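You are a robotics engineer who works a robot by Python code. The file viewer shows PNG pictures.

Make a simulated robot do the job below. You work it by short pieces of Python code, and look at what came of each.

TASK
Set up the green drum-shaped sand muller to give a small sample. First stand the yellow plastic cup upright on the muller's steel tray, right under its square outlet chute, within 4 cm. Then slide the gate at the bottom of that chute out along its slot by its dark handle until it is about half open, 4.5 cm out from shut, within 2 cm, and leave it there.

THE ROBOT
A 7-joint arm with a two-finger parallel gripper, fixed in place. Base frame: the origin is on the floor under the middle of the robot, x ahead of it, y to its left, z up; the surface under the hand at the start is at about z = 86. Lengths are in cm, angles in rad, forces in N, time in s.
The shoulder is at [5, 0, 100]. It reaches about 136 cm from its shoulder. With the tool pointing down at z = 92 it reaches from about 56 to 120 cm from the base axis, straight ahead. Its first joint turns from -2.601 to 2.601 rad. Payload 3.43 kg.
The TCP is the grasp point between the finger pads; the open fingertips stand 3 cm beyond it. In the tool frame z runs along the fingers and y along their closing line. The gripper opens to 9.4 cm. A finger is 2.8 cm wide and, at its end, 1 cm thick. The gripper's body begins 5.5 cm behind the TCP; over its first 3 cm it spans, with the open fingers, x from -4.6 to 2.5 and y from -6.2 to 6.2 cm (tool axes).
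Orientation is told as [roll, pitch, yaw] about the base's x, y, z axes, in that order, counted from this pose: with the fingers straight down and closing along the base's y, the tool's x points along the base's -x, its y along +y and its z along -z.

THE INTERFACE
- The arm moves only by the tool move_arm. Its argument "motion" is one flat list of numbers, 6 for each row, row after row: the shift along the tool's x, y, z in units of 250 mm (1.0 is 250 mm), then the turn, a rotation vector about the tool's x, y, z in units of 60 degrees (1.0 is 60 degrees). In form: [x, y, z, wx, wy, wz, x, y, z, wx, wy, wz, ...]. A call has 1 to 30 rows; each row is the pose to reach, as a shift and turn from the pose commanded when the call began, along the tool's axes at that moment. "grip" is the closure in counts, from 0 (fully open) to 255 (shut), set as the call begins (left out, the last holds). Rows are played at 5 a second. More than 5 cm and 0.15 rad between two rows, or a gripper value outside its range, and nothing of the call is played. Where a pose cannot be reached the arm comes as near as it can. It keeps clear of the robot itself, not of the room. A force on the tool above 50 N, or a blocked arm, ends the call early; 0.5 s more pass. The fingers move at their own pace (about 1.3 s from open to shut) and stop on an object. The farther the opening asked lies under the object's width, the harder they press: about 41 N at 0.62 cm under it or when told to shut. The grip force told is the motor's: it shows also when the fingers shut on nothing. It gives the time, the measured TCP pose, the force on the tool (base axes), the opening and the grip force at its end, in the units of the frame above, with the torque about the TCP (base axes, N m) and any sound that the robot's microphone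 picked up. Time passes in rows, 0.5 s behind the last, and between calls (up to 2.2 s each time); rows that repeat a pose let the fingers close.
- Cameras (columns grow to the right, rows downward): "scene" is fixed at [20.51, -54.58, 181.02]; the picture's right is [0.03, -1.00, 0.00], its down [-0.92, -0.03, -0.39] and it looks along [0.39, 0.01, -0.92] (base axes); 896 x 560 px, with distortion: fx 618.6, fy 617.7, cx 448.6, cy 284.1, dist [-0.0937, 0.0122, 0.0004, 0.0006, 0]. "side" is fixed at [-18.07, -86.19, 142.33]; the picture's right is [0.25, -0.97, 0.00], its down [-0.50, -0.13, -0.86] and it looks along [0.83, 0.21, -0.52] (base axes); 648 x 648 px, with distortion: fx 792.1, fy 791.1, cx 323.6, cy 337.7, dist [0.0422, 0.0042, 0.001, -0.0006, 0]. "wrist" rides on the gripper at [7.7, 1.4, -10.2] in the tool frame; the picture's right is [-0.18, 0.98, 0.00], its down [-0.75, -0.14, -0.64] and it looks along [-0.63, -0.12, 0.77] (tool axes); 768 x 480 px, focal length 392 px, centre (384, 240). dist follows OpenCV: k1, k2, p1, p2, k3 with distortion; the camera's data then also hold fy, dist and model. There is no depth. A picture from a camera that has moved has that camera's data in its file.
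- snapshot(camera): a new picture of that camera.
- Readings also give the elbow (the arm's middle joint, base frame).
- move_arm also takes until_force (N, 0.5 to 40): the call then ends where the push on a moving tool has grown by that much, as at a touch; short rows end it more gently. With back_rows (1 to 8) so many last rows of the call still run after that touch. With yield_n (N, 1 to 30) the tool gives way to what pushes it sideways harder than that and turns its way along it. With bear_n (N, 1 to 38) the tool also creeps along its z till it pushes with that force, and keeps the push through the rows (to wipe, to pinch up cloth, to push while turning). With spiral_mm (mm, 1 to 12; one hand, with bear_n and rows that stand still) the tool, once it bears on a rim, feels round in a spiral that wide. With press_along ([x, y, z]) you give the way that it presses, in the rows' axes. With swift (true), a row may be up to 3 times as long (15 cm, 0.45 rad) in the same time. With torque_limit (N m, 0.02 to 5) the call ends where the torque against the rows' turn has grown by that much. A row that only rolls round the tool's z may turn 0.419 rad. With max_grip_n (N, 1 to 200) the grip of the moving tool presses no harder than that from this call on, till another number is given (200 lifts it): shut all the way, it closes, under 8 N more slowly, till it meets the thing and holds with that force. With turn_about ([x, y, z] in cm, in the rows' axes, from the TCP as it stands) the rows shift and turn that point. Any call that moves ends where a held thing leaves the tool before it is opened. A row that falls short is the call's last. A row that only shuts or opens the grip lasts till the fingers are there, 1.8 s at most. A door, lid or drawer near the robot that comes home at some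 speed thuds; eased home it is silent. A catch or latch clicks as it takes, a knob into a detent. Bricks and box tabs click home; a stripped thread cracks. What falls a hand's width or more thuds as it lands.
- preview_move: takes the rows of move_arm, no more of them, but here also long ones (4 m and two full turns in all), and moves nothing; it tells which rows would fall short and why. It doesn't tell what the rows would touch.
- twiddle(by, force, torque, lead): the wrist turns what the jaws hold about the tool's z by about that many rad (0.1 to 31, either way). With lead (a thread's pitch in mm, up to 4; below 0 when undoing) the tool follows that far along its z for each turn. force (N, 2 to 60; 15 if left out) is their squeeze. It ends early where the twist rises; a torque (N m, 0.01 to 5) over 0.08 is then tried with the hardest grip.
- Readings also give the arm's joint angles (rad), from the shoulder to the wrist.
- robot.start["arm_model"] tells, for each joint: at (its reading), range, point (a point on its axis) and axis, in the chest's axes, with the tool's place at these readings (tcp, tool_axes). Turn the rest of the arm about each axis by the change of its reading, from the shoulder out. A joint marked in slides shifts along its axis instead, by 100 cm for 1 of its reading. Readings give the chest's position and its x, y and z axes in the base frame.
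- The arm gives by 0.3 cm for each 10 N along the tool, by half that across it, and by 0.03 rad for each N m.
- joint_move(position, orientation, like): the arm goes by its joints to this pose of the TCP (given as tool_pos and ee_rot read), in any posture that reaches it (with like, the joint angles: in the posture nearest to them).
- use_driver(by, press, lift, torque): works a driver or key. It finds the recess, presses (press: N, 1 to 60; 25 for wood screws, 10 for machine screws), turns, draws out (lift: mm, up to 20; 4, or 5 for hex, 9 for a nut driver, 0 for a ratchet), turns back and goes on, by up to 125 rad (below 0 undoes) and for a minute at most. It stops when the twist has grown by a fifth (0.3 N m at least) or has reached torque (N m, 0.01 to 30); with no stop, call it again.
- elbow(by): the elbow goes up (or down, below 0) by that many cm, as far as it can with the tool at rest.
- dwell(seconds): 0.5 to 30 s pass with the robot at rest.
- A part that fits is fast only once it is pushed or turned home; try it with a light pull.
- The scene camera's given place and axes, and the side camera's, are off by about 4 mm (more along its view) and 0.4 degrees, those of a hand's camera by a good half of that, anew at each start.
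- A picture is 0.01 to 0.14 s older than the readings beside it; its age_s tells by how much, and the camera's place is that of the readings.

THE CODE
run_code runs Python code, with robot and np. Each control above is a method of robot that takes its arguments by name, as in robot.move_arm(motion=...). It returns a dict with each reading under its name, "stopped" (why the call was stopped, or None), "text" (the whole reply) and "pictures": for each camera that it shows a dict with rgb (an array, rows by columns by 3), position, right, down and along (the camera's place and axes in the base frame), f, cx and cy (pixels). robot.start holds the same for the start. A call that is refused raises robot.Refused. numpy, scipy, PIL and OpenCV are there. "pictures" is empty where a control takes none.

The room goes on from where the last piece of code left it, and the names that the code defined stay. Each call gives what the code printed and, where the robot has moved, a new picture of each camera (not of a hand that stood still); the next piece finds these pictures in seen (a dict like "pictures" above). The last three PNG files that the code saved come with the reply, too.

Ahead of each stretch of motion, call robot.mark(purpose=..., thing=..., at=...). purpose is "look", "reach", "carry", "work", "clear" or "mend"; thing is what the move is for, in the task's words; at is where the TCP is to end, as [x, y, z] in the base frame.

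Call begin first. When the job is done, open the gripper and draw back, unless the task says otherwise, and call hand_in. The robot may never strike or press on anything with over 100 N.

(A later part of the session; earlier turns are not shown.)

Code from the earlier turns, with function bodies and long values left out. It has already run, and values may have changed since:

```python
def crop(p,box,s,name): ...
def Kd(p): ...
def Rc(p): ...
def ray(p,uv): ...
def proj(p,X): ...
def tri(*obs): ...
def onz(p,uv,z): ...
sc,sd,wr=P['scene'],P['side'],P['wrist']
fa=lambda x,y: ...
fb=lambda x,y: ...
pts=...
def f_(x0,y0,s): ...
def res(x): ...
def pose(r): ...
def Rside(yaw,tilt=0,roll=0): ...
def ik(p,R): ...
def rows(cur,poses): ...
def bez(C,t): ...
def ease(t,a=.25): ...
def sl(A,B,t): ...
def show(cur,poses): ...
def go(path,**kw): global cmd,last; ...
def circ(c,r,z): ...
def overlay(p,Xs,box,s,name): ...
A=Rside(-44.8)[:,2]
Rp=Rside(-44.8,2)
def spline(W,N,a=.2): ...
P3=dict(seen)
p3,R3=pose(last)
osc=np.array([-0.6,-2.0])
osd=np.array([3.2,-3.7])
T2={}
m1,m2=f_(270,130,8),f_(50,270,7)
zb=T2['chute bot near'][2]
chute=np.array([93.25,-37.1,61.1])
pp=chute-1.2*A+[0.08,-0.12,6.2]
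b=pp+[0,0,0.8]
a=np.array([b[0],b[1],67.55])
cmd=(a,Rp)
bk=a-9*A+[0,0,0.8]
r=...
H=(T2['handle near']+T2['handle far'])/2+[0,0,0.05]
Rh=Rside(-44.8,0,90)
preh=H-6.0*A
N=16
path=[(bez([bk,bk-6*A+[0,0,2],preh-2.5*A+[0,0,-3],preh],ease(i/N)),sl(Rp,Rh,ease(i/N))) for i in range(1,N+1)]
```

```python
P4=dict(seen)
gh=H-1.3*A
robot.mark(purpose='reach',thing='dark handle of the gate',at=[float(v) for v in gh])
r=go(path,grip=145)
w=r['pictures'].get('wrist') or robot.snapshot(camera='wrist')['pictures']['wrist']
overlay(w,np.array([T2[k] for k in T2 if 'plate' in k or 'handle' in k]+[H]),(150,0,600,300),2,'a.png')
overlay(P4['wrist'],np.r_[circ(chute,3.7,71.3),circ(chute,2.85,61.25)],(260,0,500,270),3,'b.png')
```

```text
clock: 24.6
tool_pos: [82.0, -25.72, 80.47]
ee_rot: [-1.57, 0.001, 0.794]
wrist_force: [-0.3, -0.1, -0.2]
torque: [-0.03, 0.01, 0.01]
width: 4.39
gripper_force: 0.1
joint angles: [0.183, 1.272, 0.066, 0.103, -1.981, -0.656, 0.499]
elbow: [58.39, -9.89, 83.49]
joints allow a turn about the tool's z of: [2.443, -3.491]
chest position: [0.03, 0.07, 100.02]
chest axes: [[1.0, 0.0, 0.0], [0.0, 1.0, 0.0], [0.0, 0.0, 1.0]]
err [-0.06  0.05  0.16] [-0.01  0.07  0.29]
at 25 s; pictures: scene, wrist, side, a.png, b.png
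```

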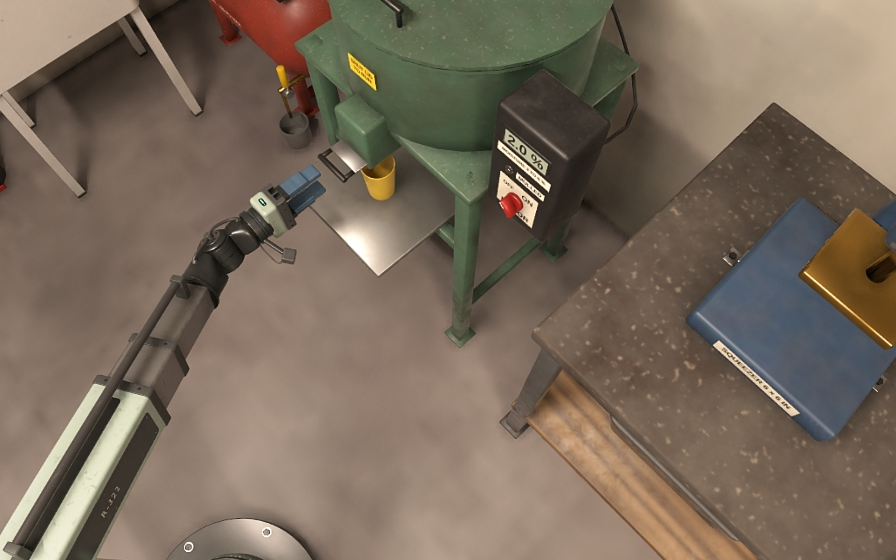

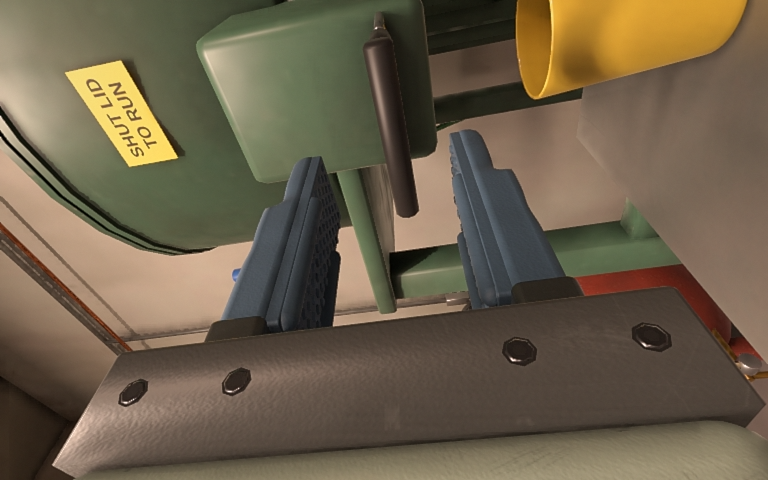

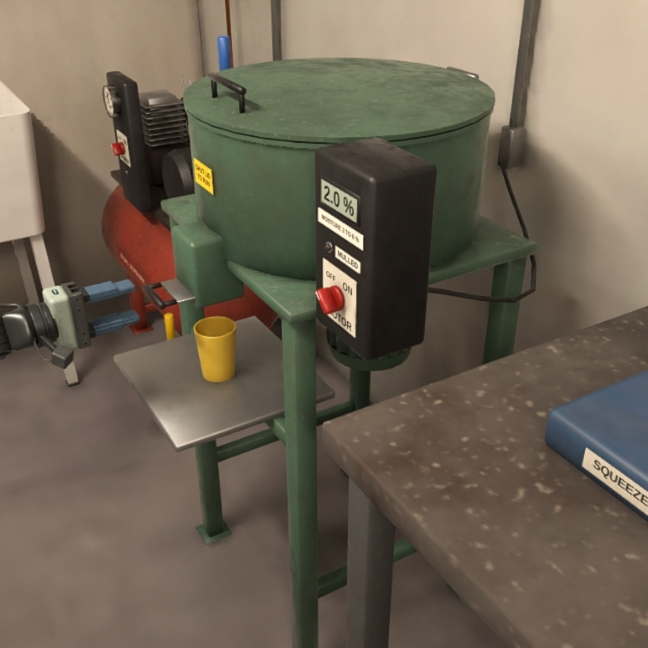

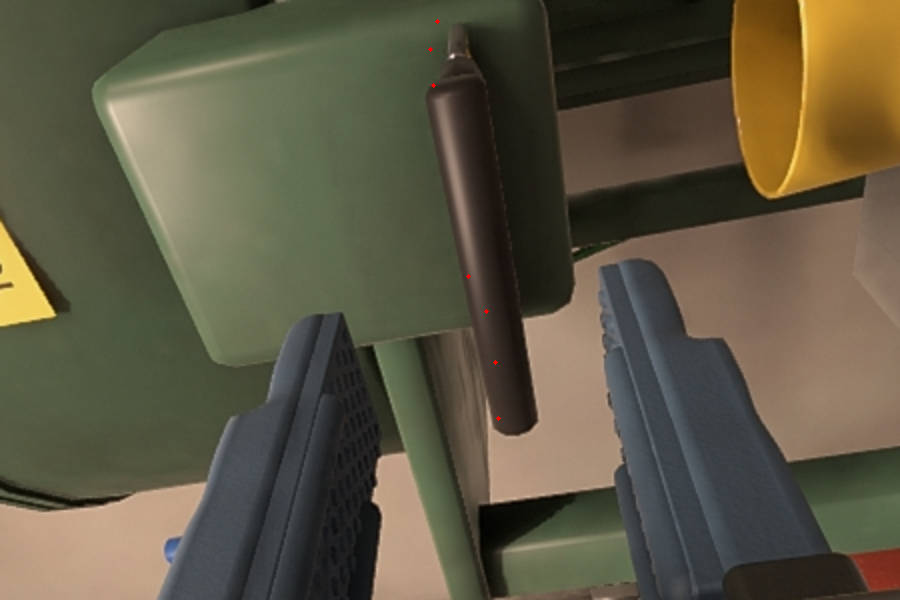

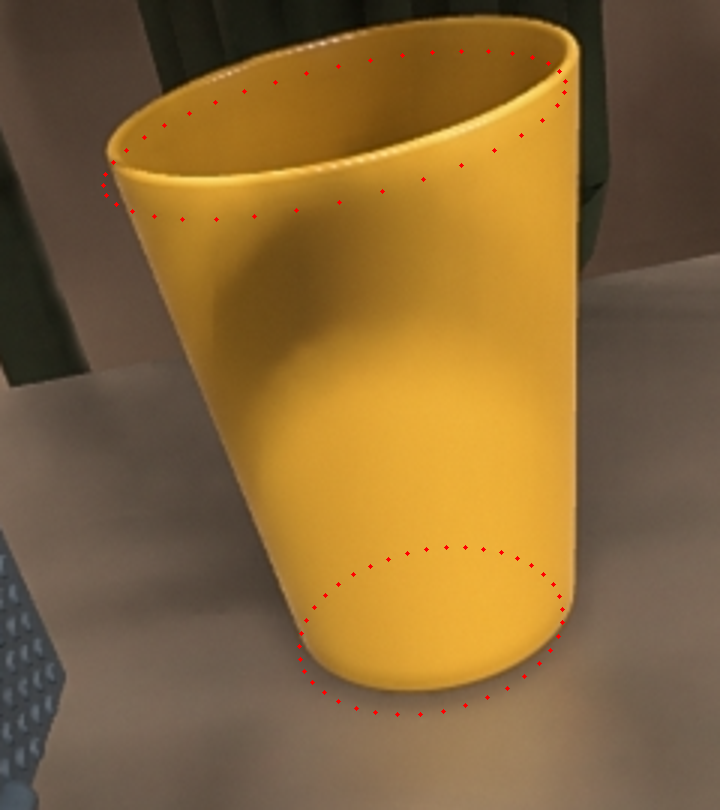

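```python
P5=dict(seen);w5=P5['wrist'];p5,R5=pose(last)
print(proj(w5,[p5+R5@np.array([1.3,y,3]) for y in(-2.2,2.2)]),'seen',(321,158),(450,133))
for uv in [(379,45),(393,135),(407,210)]:
    o,v=ray(w5,uv);t=((H-o)@A)/(v@A);X=o+t*v;print(X,R5.T@(X-p5))
```

```text
[[313.78 153.43]
 [433.35 133.1 ]] seen (321, 158) (450, 133)
[ 83.69 -32.65  79.8 ] [3.76 0.67 6.06]
[ 86.28 -30.04  79.88] [0.07 0.59 6.08]
[ 89.18 -27.12  79.85] [-4.04  0.61  6.1 ]
at 25 s; pictures: none, as the robot has not moved
```

```python
gh=H-1.2*A; gh[2]=80.1
a=cmd[0]
robot.mark(purpose='reach',thing='dark handle of the gate',at=[float(v) for v in gh])
r=go([(a+(gh-a)*ease(i/5),Rh) for i in range(1,6)])
if not r['stopped'] and np.linalg.norm(r['wrist_force'])<3:
    r=go([(gh,Rh)],grip=255,max_grip_n=40)
```

```text
clock: 26.2
tool_pos: [85.39, -29.18, 80.1]
ee_rot: [-1.57, -0.001, 0.794]
wrist_force: [-0.5, 0.0, -0.3]
torque: [-0.02, 0.0, -0.02]
width: 4.09
gripper_force: 0.0
joint angles: [0.225, 1.286, 0.086, 0.122, -1.998, -0.616, 0.508]
elbow: [61.67, -13.02, 83.15]
joints allow a turn about the tool's z of: [2.443, -3.491]
chest position: [0.03, 0.07, 100.02]
chest axes: [[1.0, 0.0, 0.0], [0.0, 1.0, 0.0], [0.0, 0.0, 1.0]]
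err [-0.08 -0.02  0.  ] [ 0.07 -0.01  0.29]
clock: 27.4
tool_pos: [85.43, -29.21, 80.22]
ee_rot: [-1.572, -0.001, 0.794]
wrist_force: [0.8, 0.1, 1.9]
mean force: [0.42, 0.08, 1.05]
torque: [-0.07, -0.08, 0.06]
width: 1.12
gripper_force: 41.2
joint angles: [0.225, 1.286, 0.086, 0.122, -1.998, -0.616, 0.508]
elbow: [62.05, -13.01, 82.92]
joints allow a turn about the tool's z of: [2.443, -3.491]
chest position: [0.02, 0.07, 100.02]
chest axes: [[1.0, 0.0, 0.0001], [0.0, 1.0, 0.0], [-0.0001, 0.0, 1.0]]
err [-0.04 -0.05  0.12] [-0.01 -0.09  0.29]
at 27 s; pictures: scene, wrist, side
```

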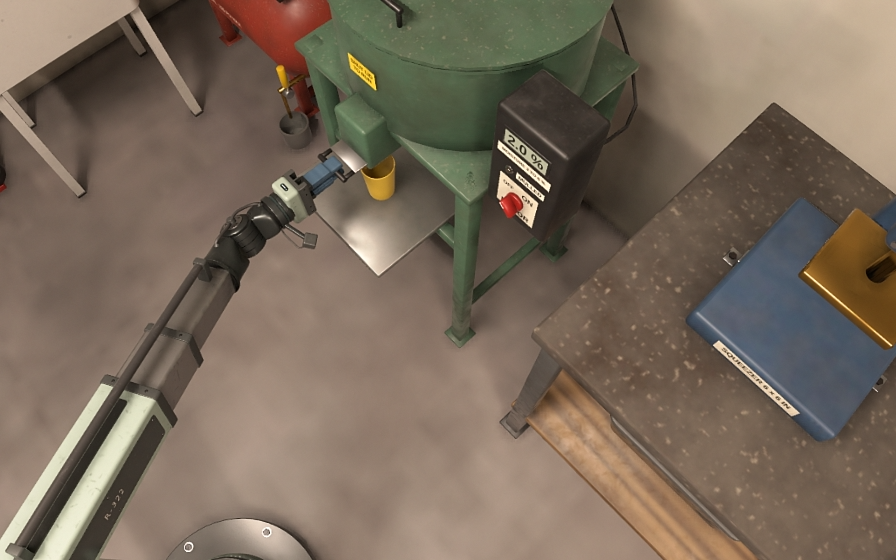

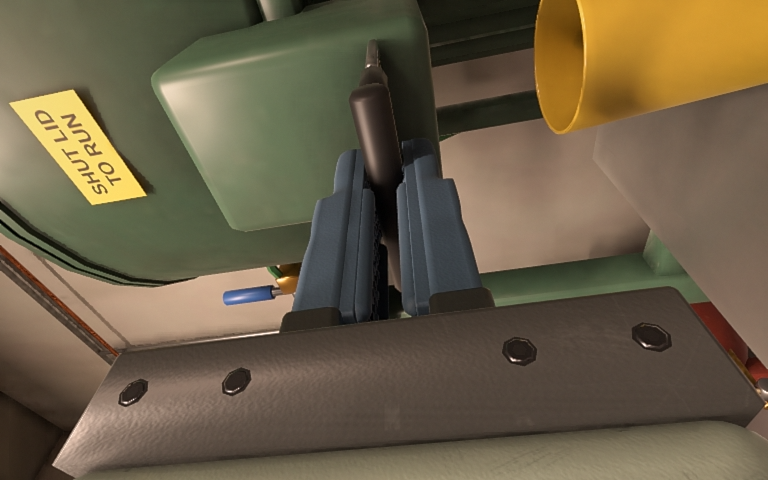

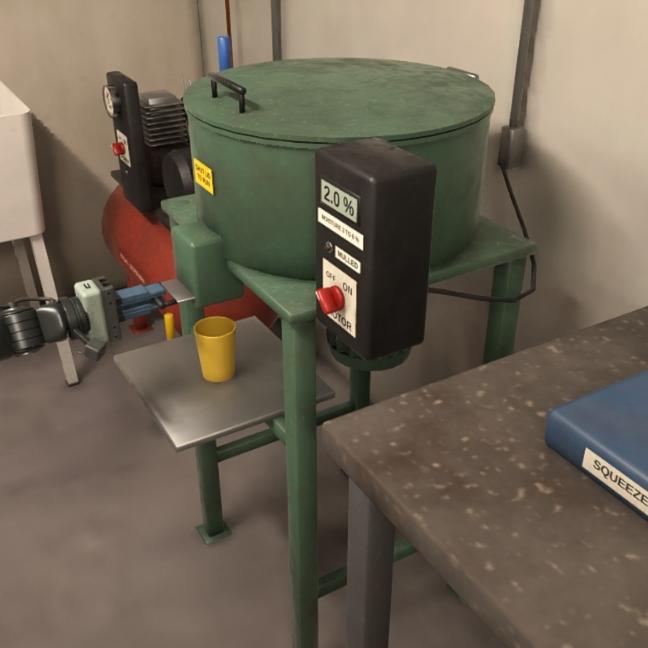

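```python
P6=dict(seen);p6,R6=pose(last)
out=gh-4.55*A
robot.mark(purpose='work',thing='gate at the bottom of the chute',at=[float(v) for v in out])
r=go([(gh+(out-gh)*ease(i/12),Rh) for i in range(1,13)],until_force=30)
print('pulled',(p6-pose(r)[0])@A)
```

```text
clock: 30.1
tool_pos: [82.27, -26.05, 80.23]
ee_rot: [-1.572, -0.001, 0.794]
wrist_force: [1.9, -1.2, 2.5]
torque: [-0.01, -0.02, -0.06]
width: 1.12
gripper_force: 41.1
joint angles: [0.187, 1.271, 0.068, 0.105, -1.988, -0.656, 0.508]
elbow: [58.62, -10.28, 83.02]
joints allow a turn about the tool's z of: [2.443, -3.491]
chest position: [0.03, 0.07, 100.02]
chest axes: [[1.0, 0.0, 0.0], [0.0, 1.0, 0.0], [0.0, 0.0, 1.0]]
err [ 0.03 -0.1   0.13] [-0.01 -0.09  0.29]
pulled 4.4688876309403724
at 30 s; pictures: scene, wrist, side
```

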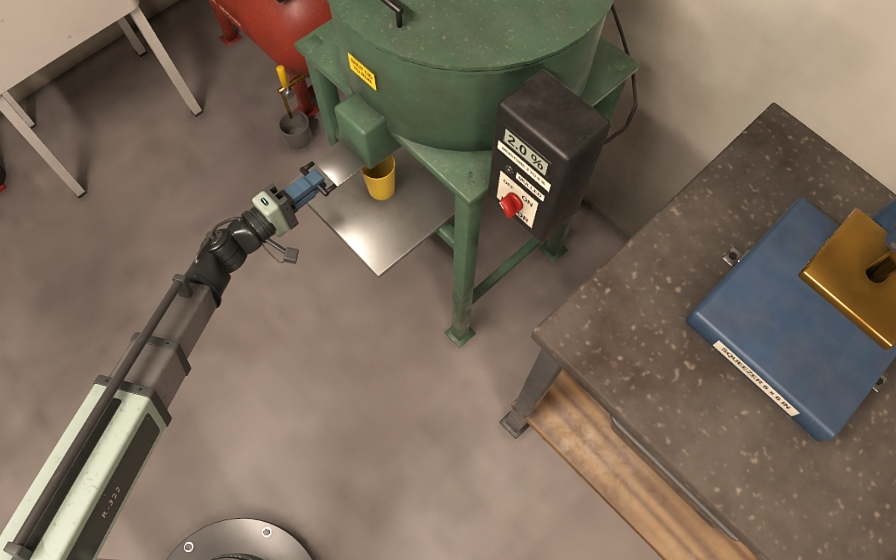

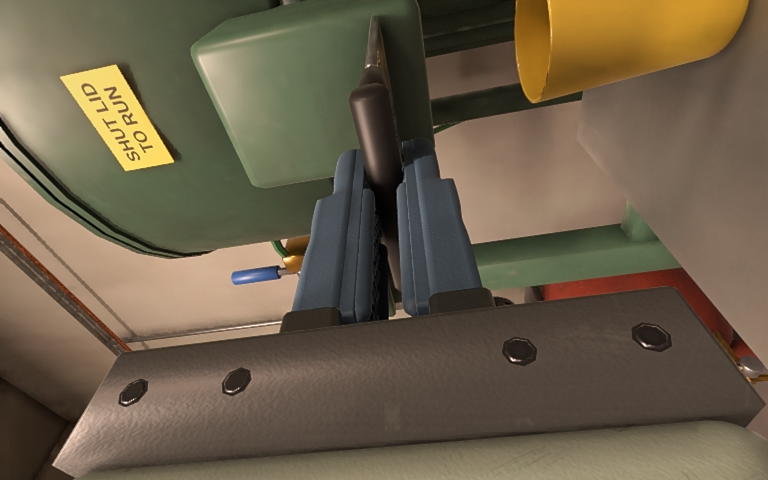

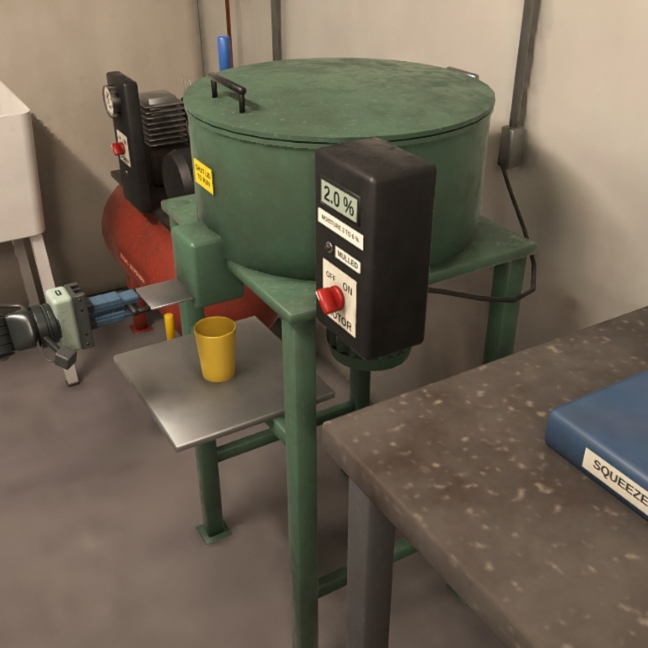

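```python
end=out-10*A
robot.mark(purpose='clear',thing='dark handle of the gate',at=[float(v) for v in end])
r=go([(out,Rh)],grip=160)
if r['width']>2.5:
    r=go([(out+(end-out)*ease(i/7),Rh) for i in range(1,8)],grip=0)
F={k:robot.snapshot(camera=k)['pictures'][k] for k in('scene','side')}
def sh(p,o): q=dict(p);q['cx']=p['cx']+o[0];q['cy']=p['cy']+o[1];return q
X=np.r_[[T2[k]-4.5*A for k in('plate out near','plate out far','handle near','handle far')],circ(chute,3.7,71.3),circ(chute,2.85,61.25)]
overlay(sh(F['scene'],osc),X,(290,100,420,220),7,'a.png')
overlay(sh(F['side'],osd),X,(105,250,265,400),6,'b.png')
```

```text
clock: 31.0
tool_pos: [82.16, -26.0, 80.29]
ee_rot: [-1.572, -0.001, 0.794]
wrist_force: [0.3, -0.4, 0.3]
mean force: [0.99, -0.95, 1.03]
torque: [0.0, 0.01, 0.0]
width: 3.54
gripper_force: 0.0
joint angles: [0.187, 1.271, 0.068, 0.103, -1.986, -0.658, 0.508]
elbow: [58.53, -9.93, 82.96]
joints allow a turn about the tool's z of: [2.443, -3.491]
chest position: [0.03, 0.07, 100.02]
chest axes: [[1.0, 0.0, 0.0], [0.0, 1.0, 0.0], [0.0, 0.0, 1.0]]
err [-0.08 -0.05  0.19] [-0.01 -0.09  0.29]
clock: 32.8
tool_pos: [74.92, -18.84, 80.26]
ee_rot: [-1.575, 0.0, 0.792]
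wrist_force: [-0.1, -0.5, -0.5]
torque: [0.0, -0.01, 0.02]
width: 9.38
gripper_force: 0.1
joint angles: [0.086, 1.23, 0.03, 0.065, -1.955, -0.761, 0.506]
elbow: [51.6, -3.96, 83.65]
joints allow a turn about the tool's z of: [2.443, -3.491]
chest position: [0.03, 0.07, 100.02]
chest axes: [[1.0, 0.0, 0.0], [0.0, 1.0, 0.0], [0.0, 0.0, 1.0]]
err [-0.22  0.06  0.16] [-0.17 -0.17  0.18]
at 33 s; pictures: scene, wrist, side, a.png, b.png
```

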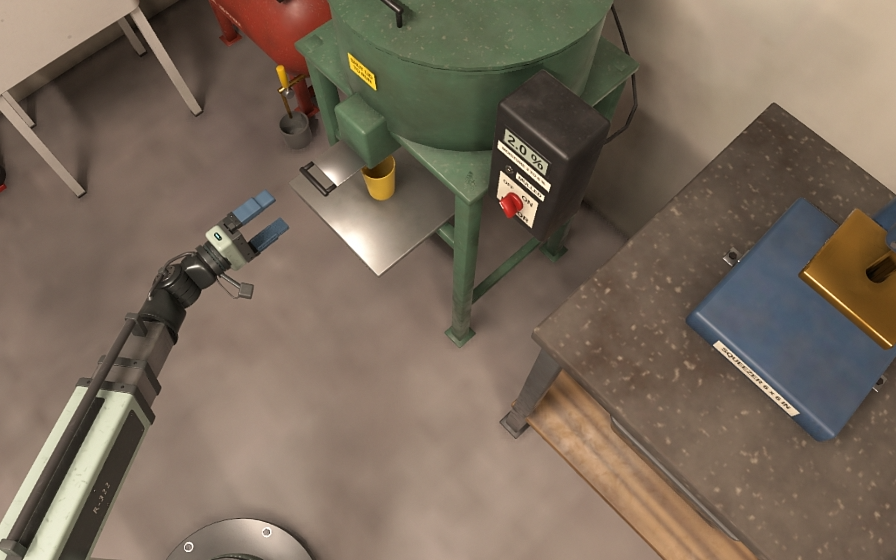

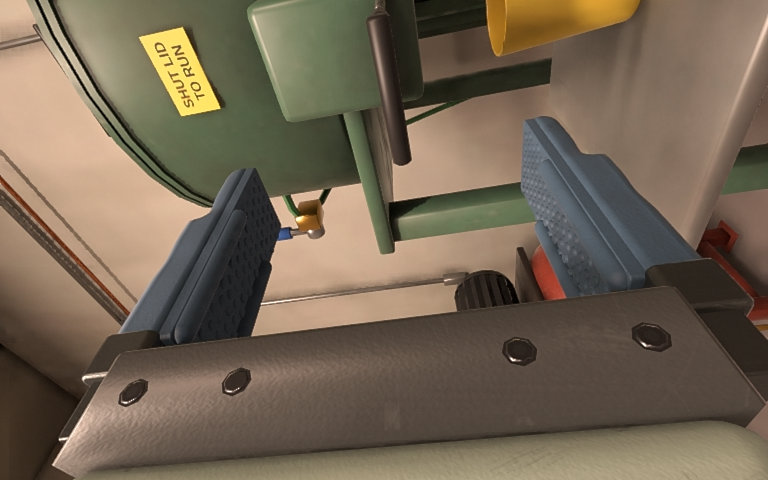

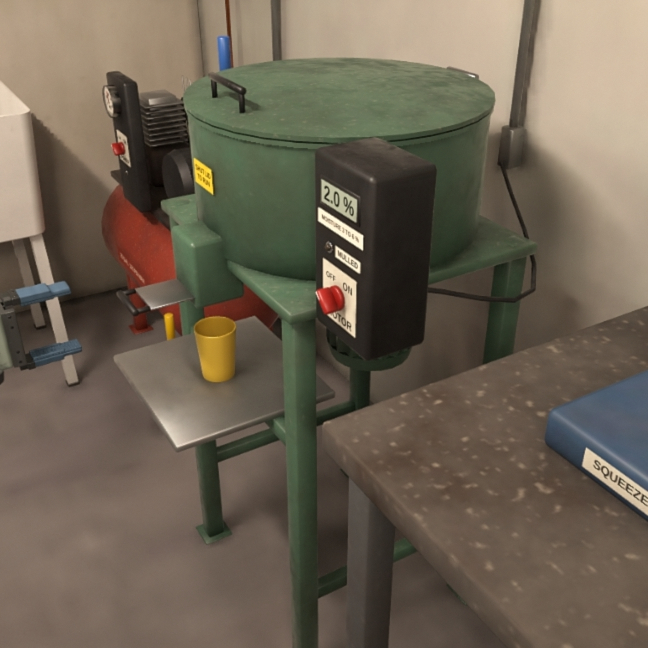

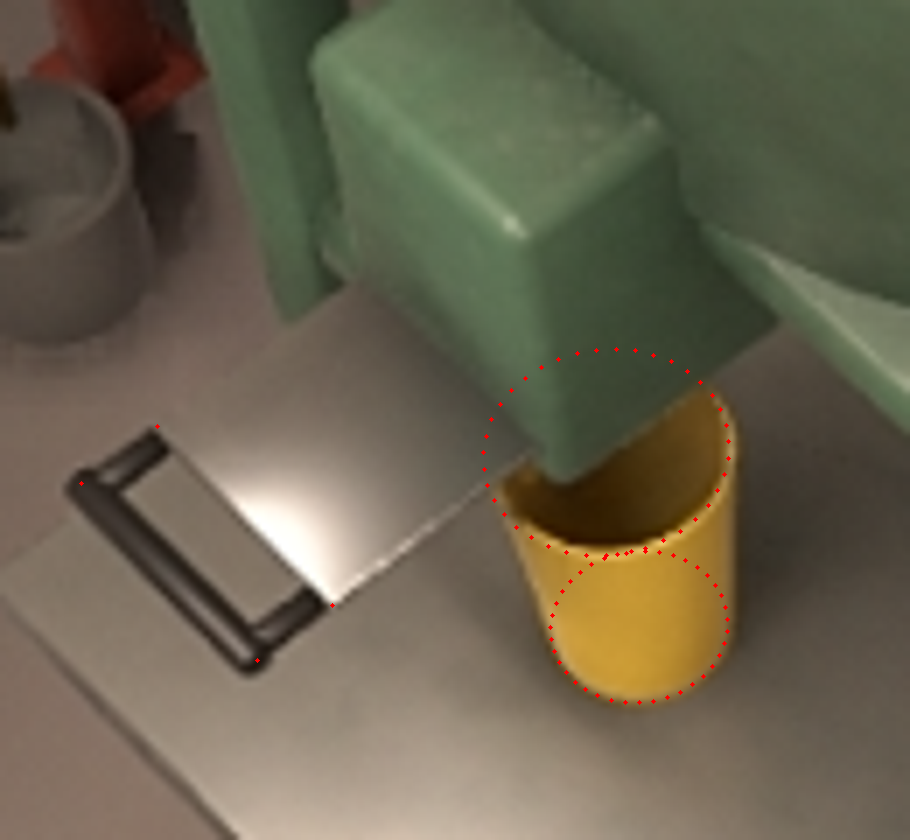

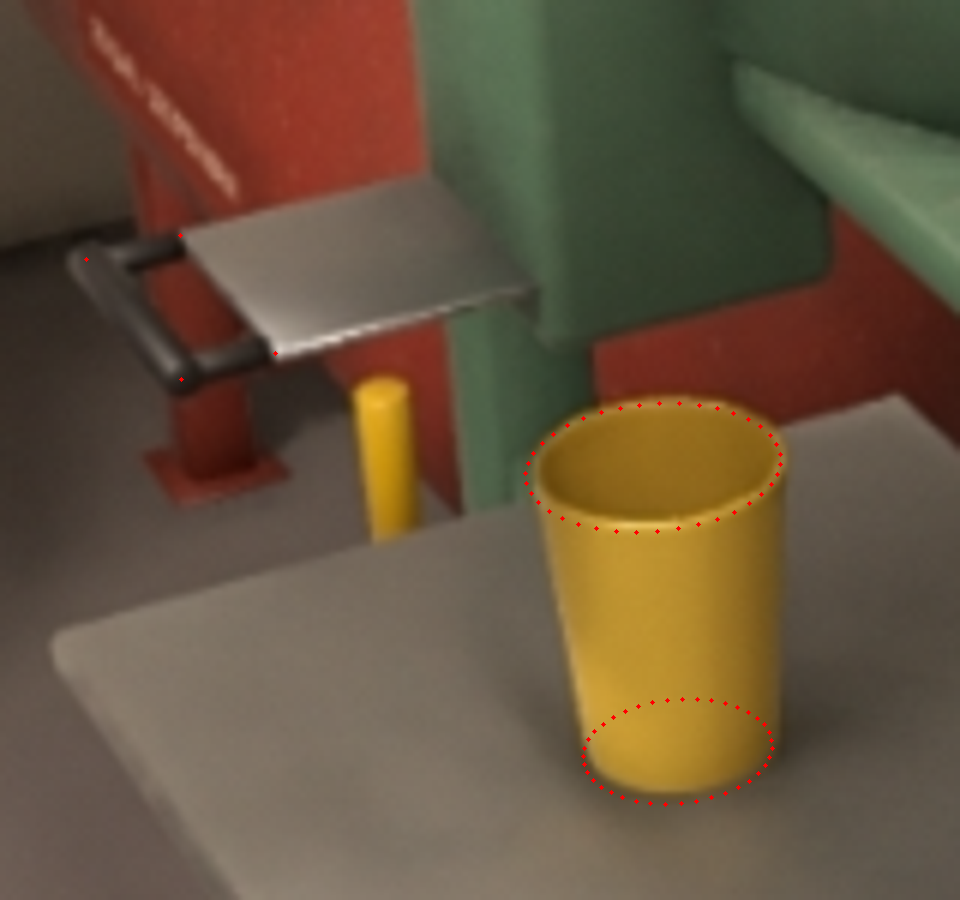

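Request:
hand_in()

```text
Handed in.
```

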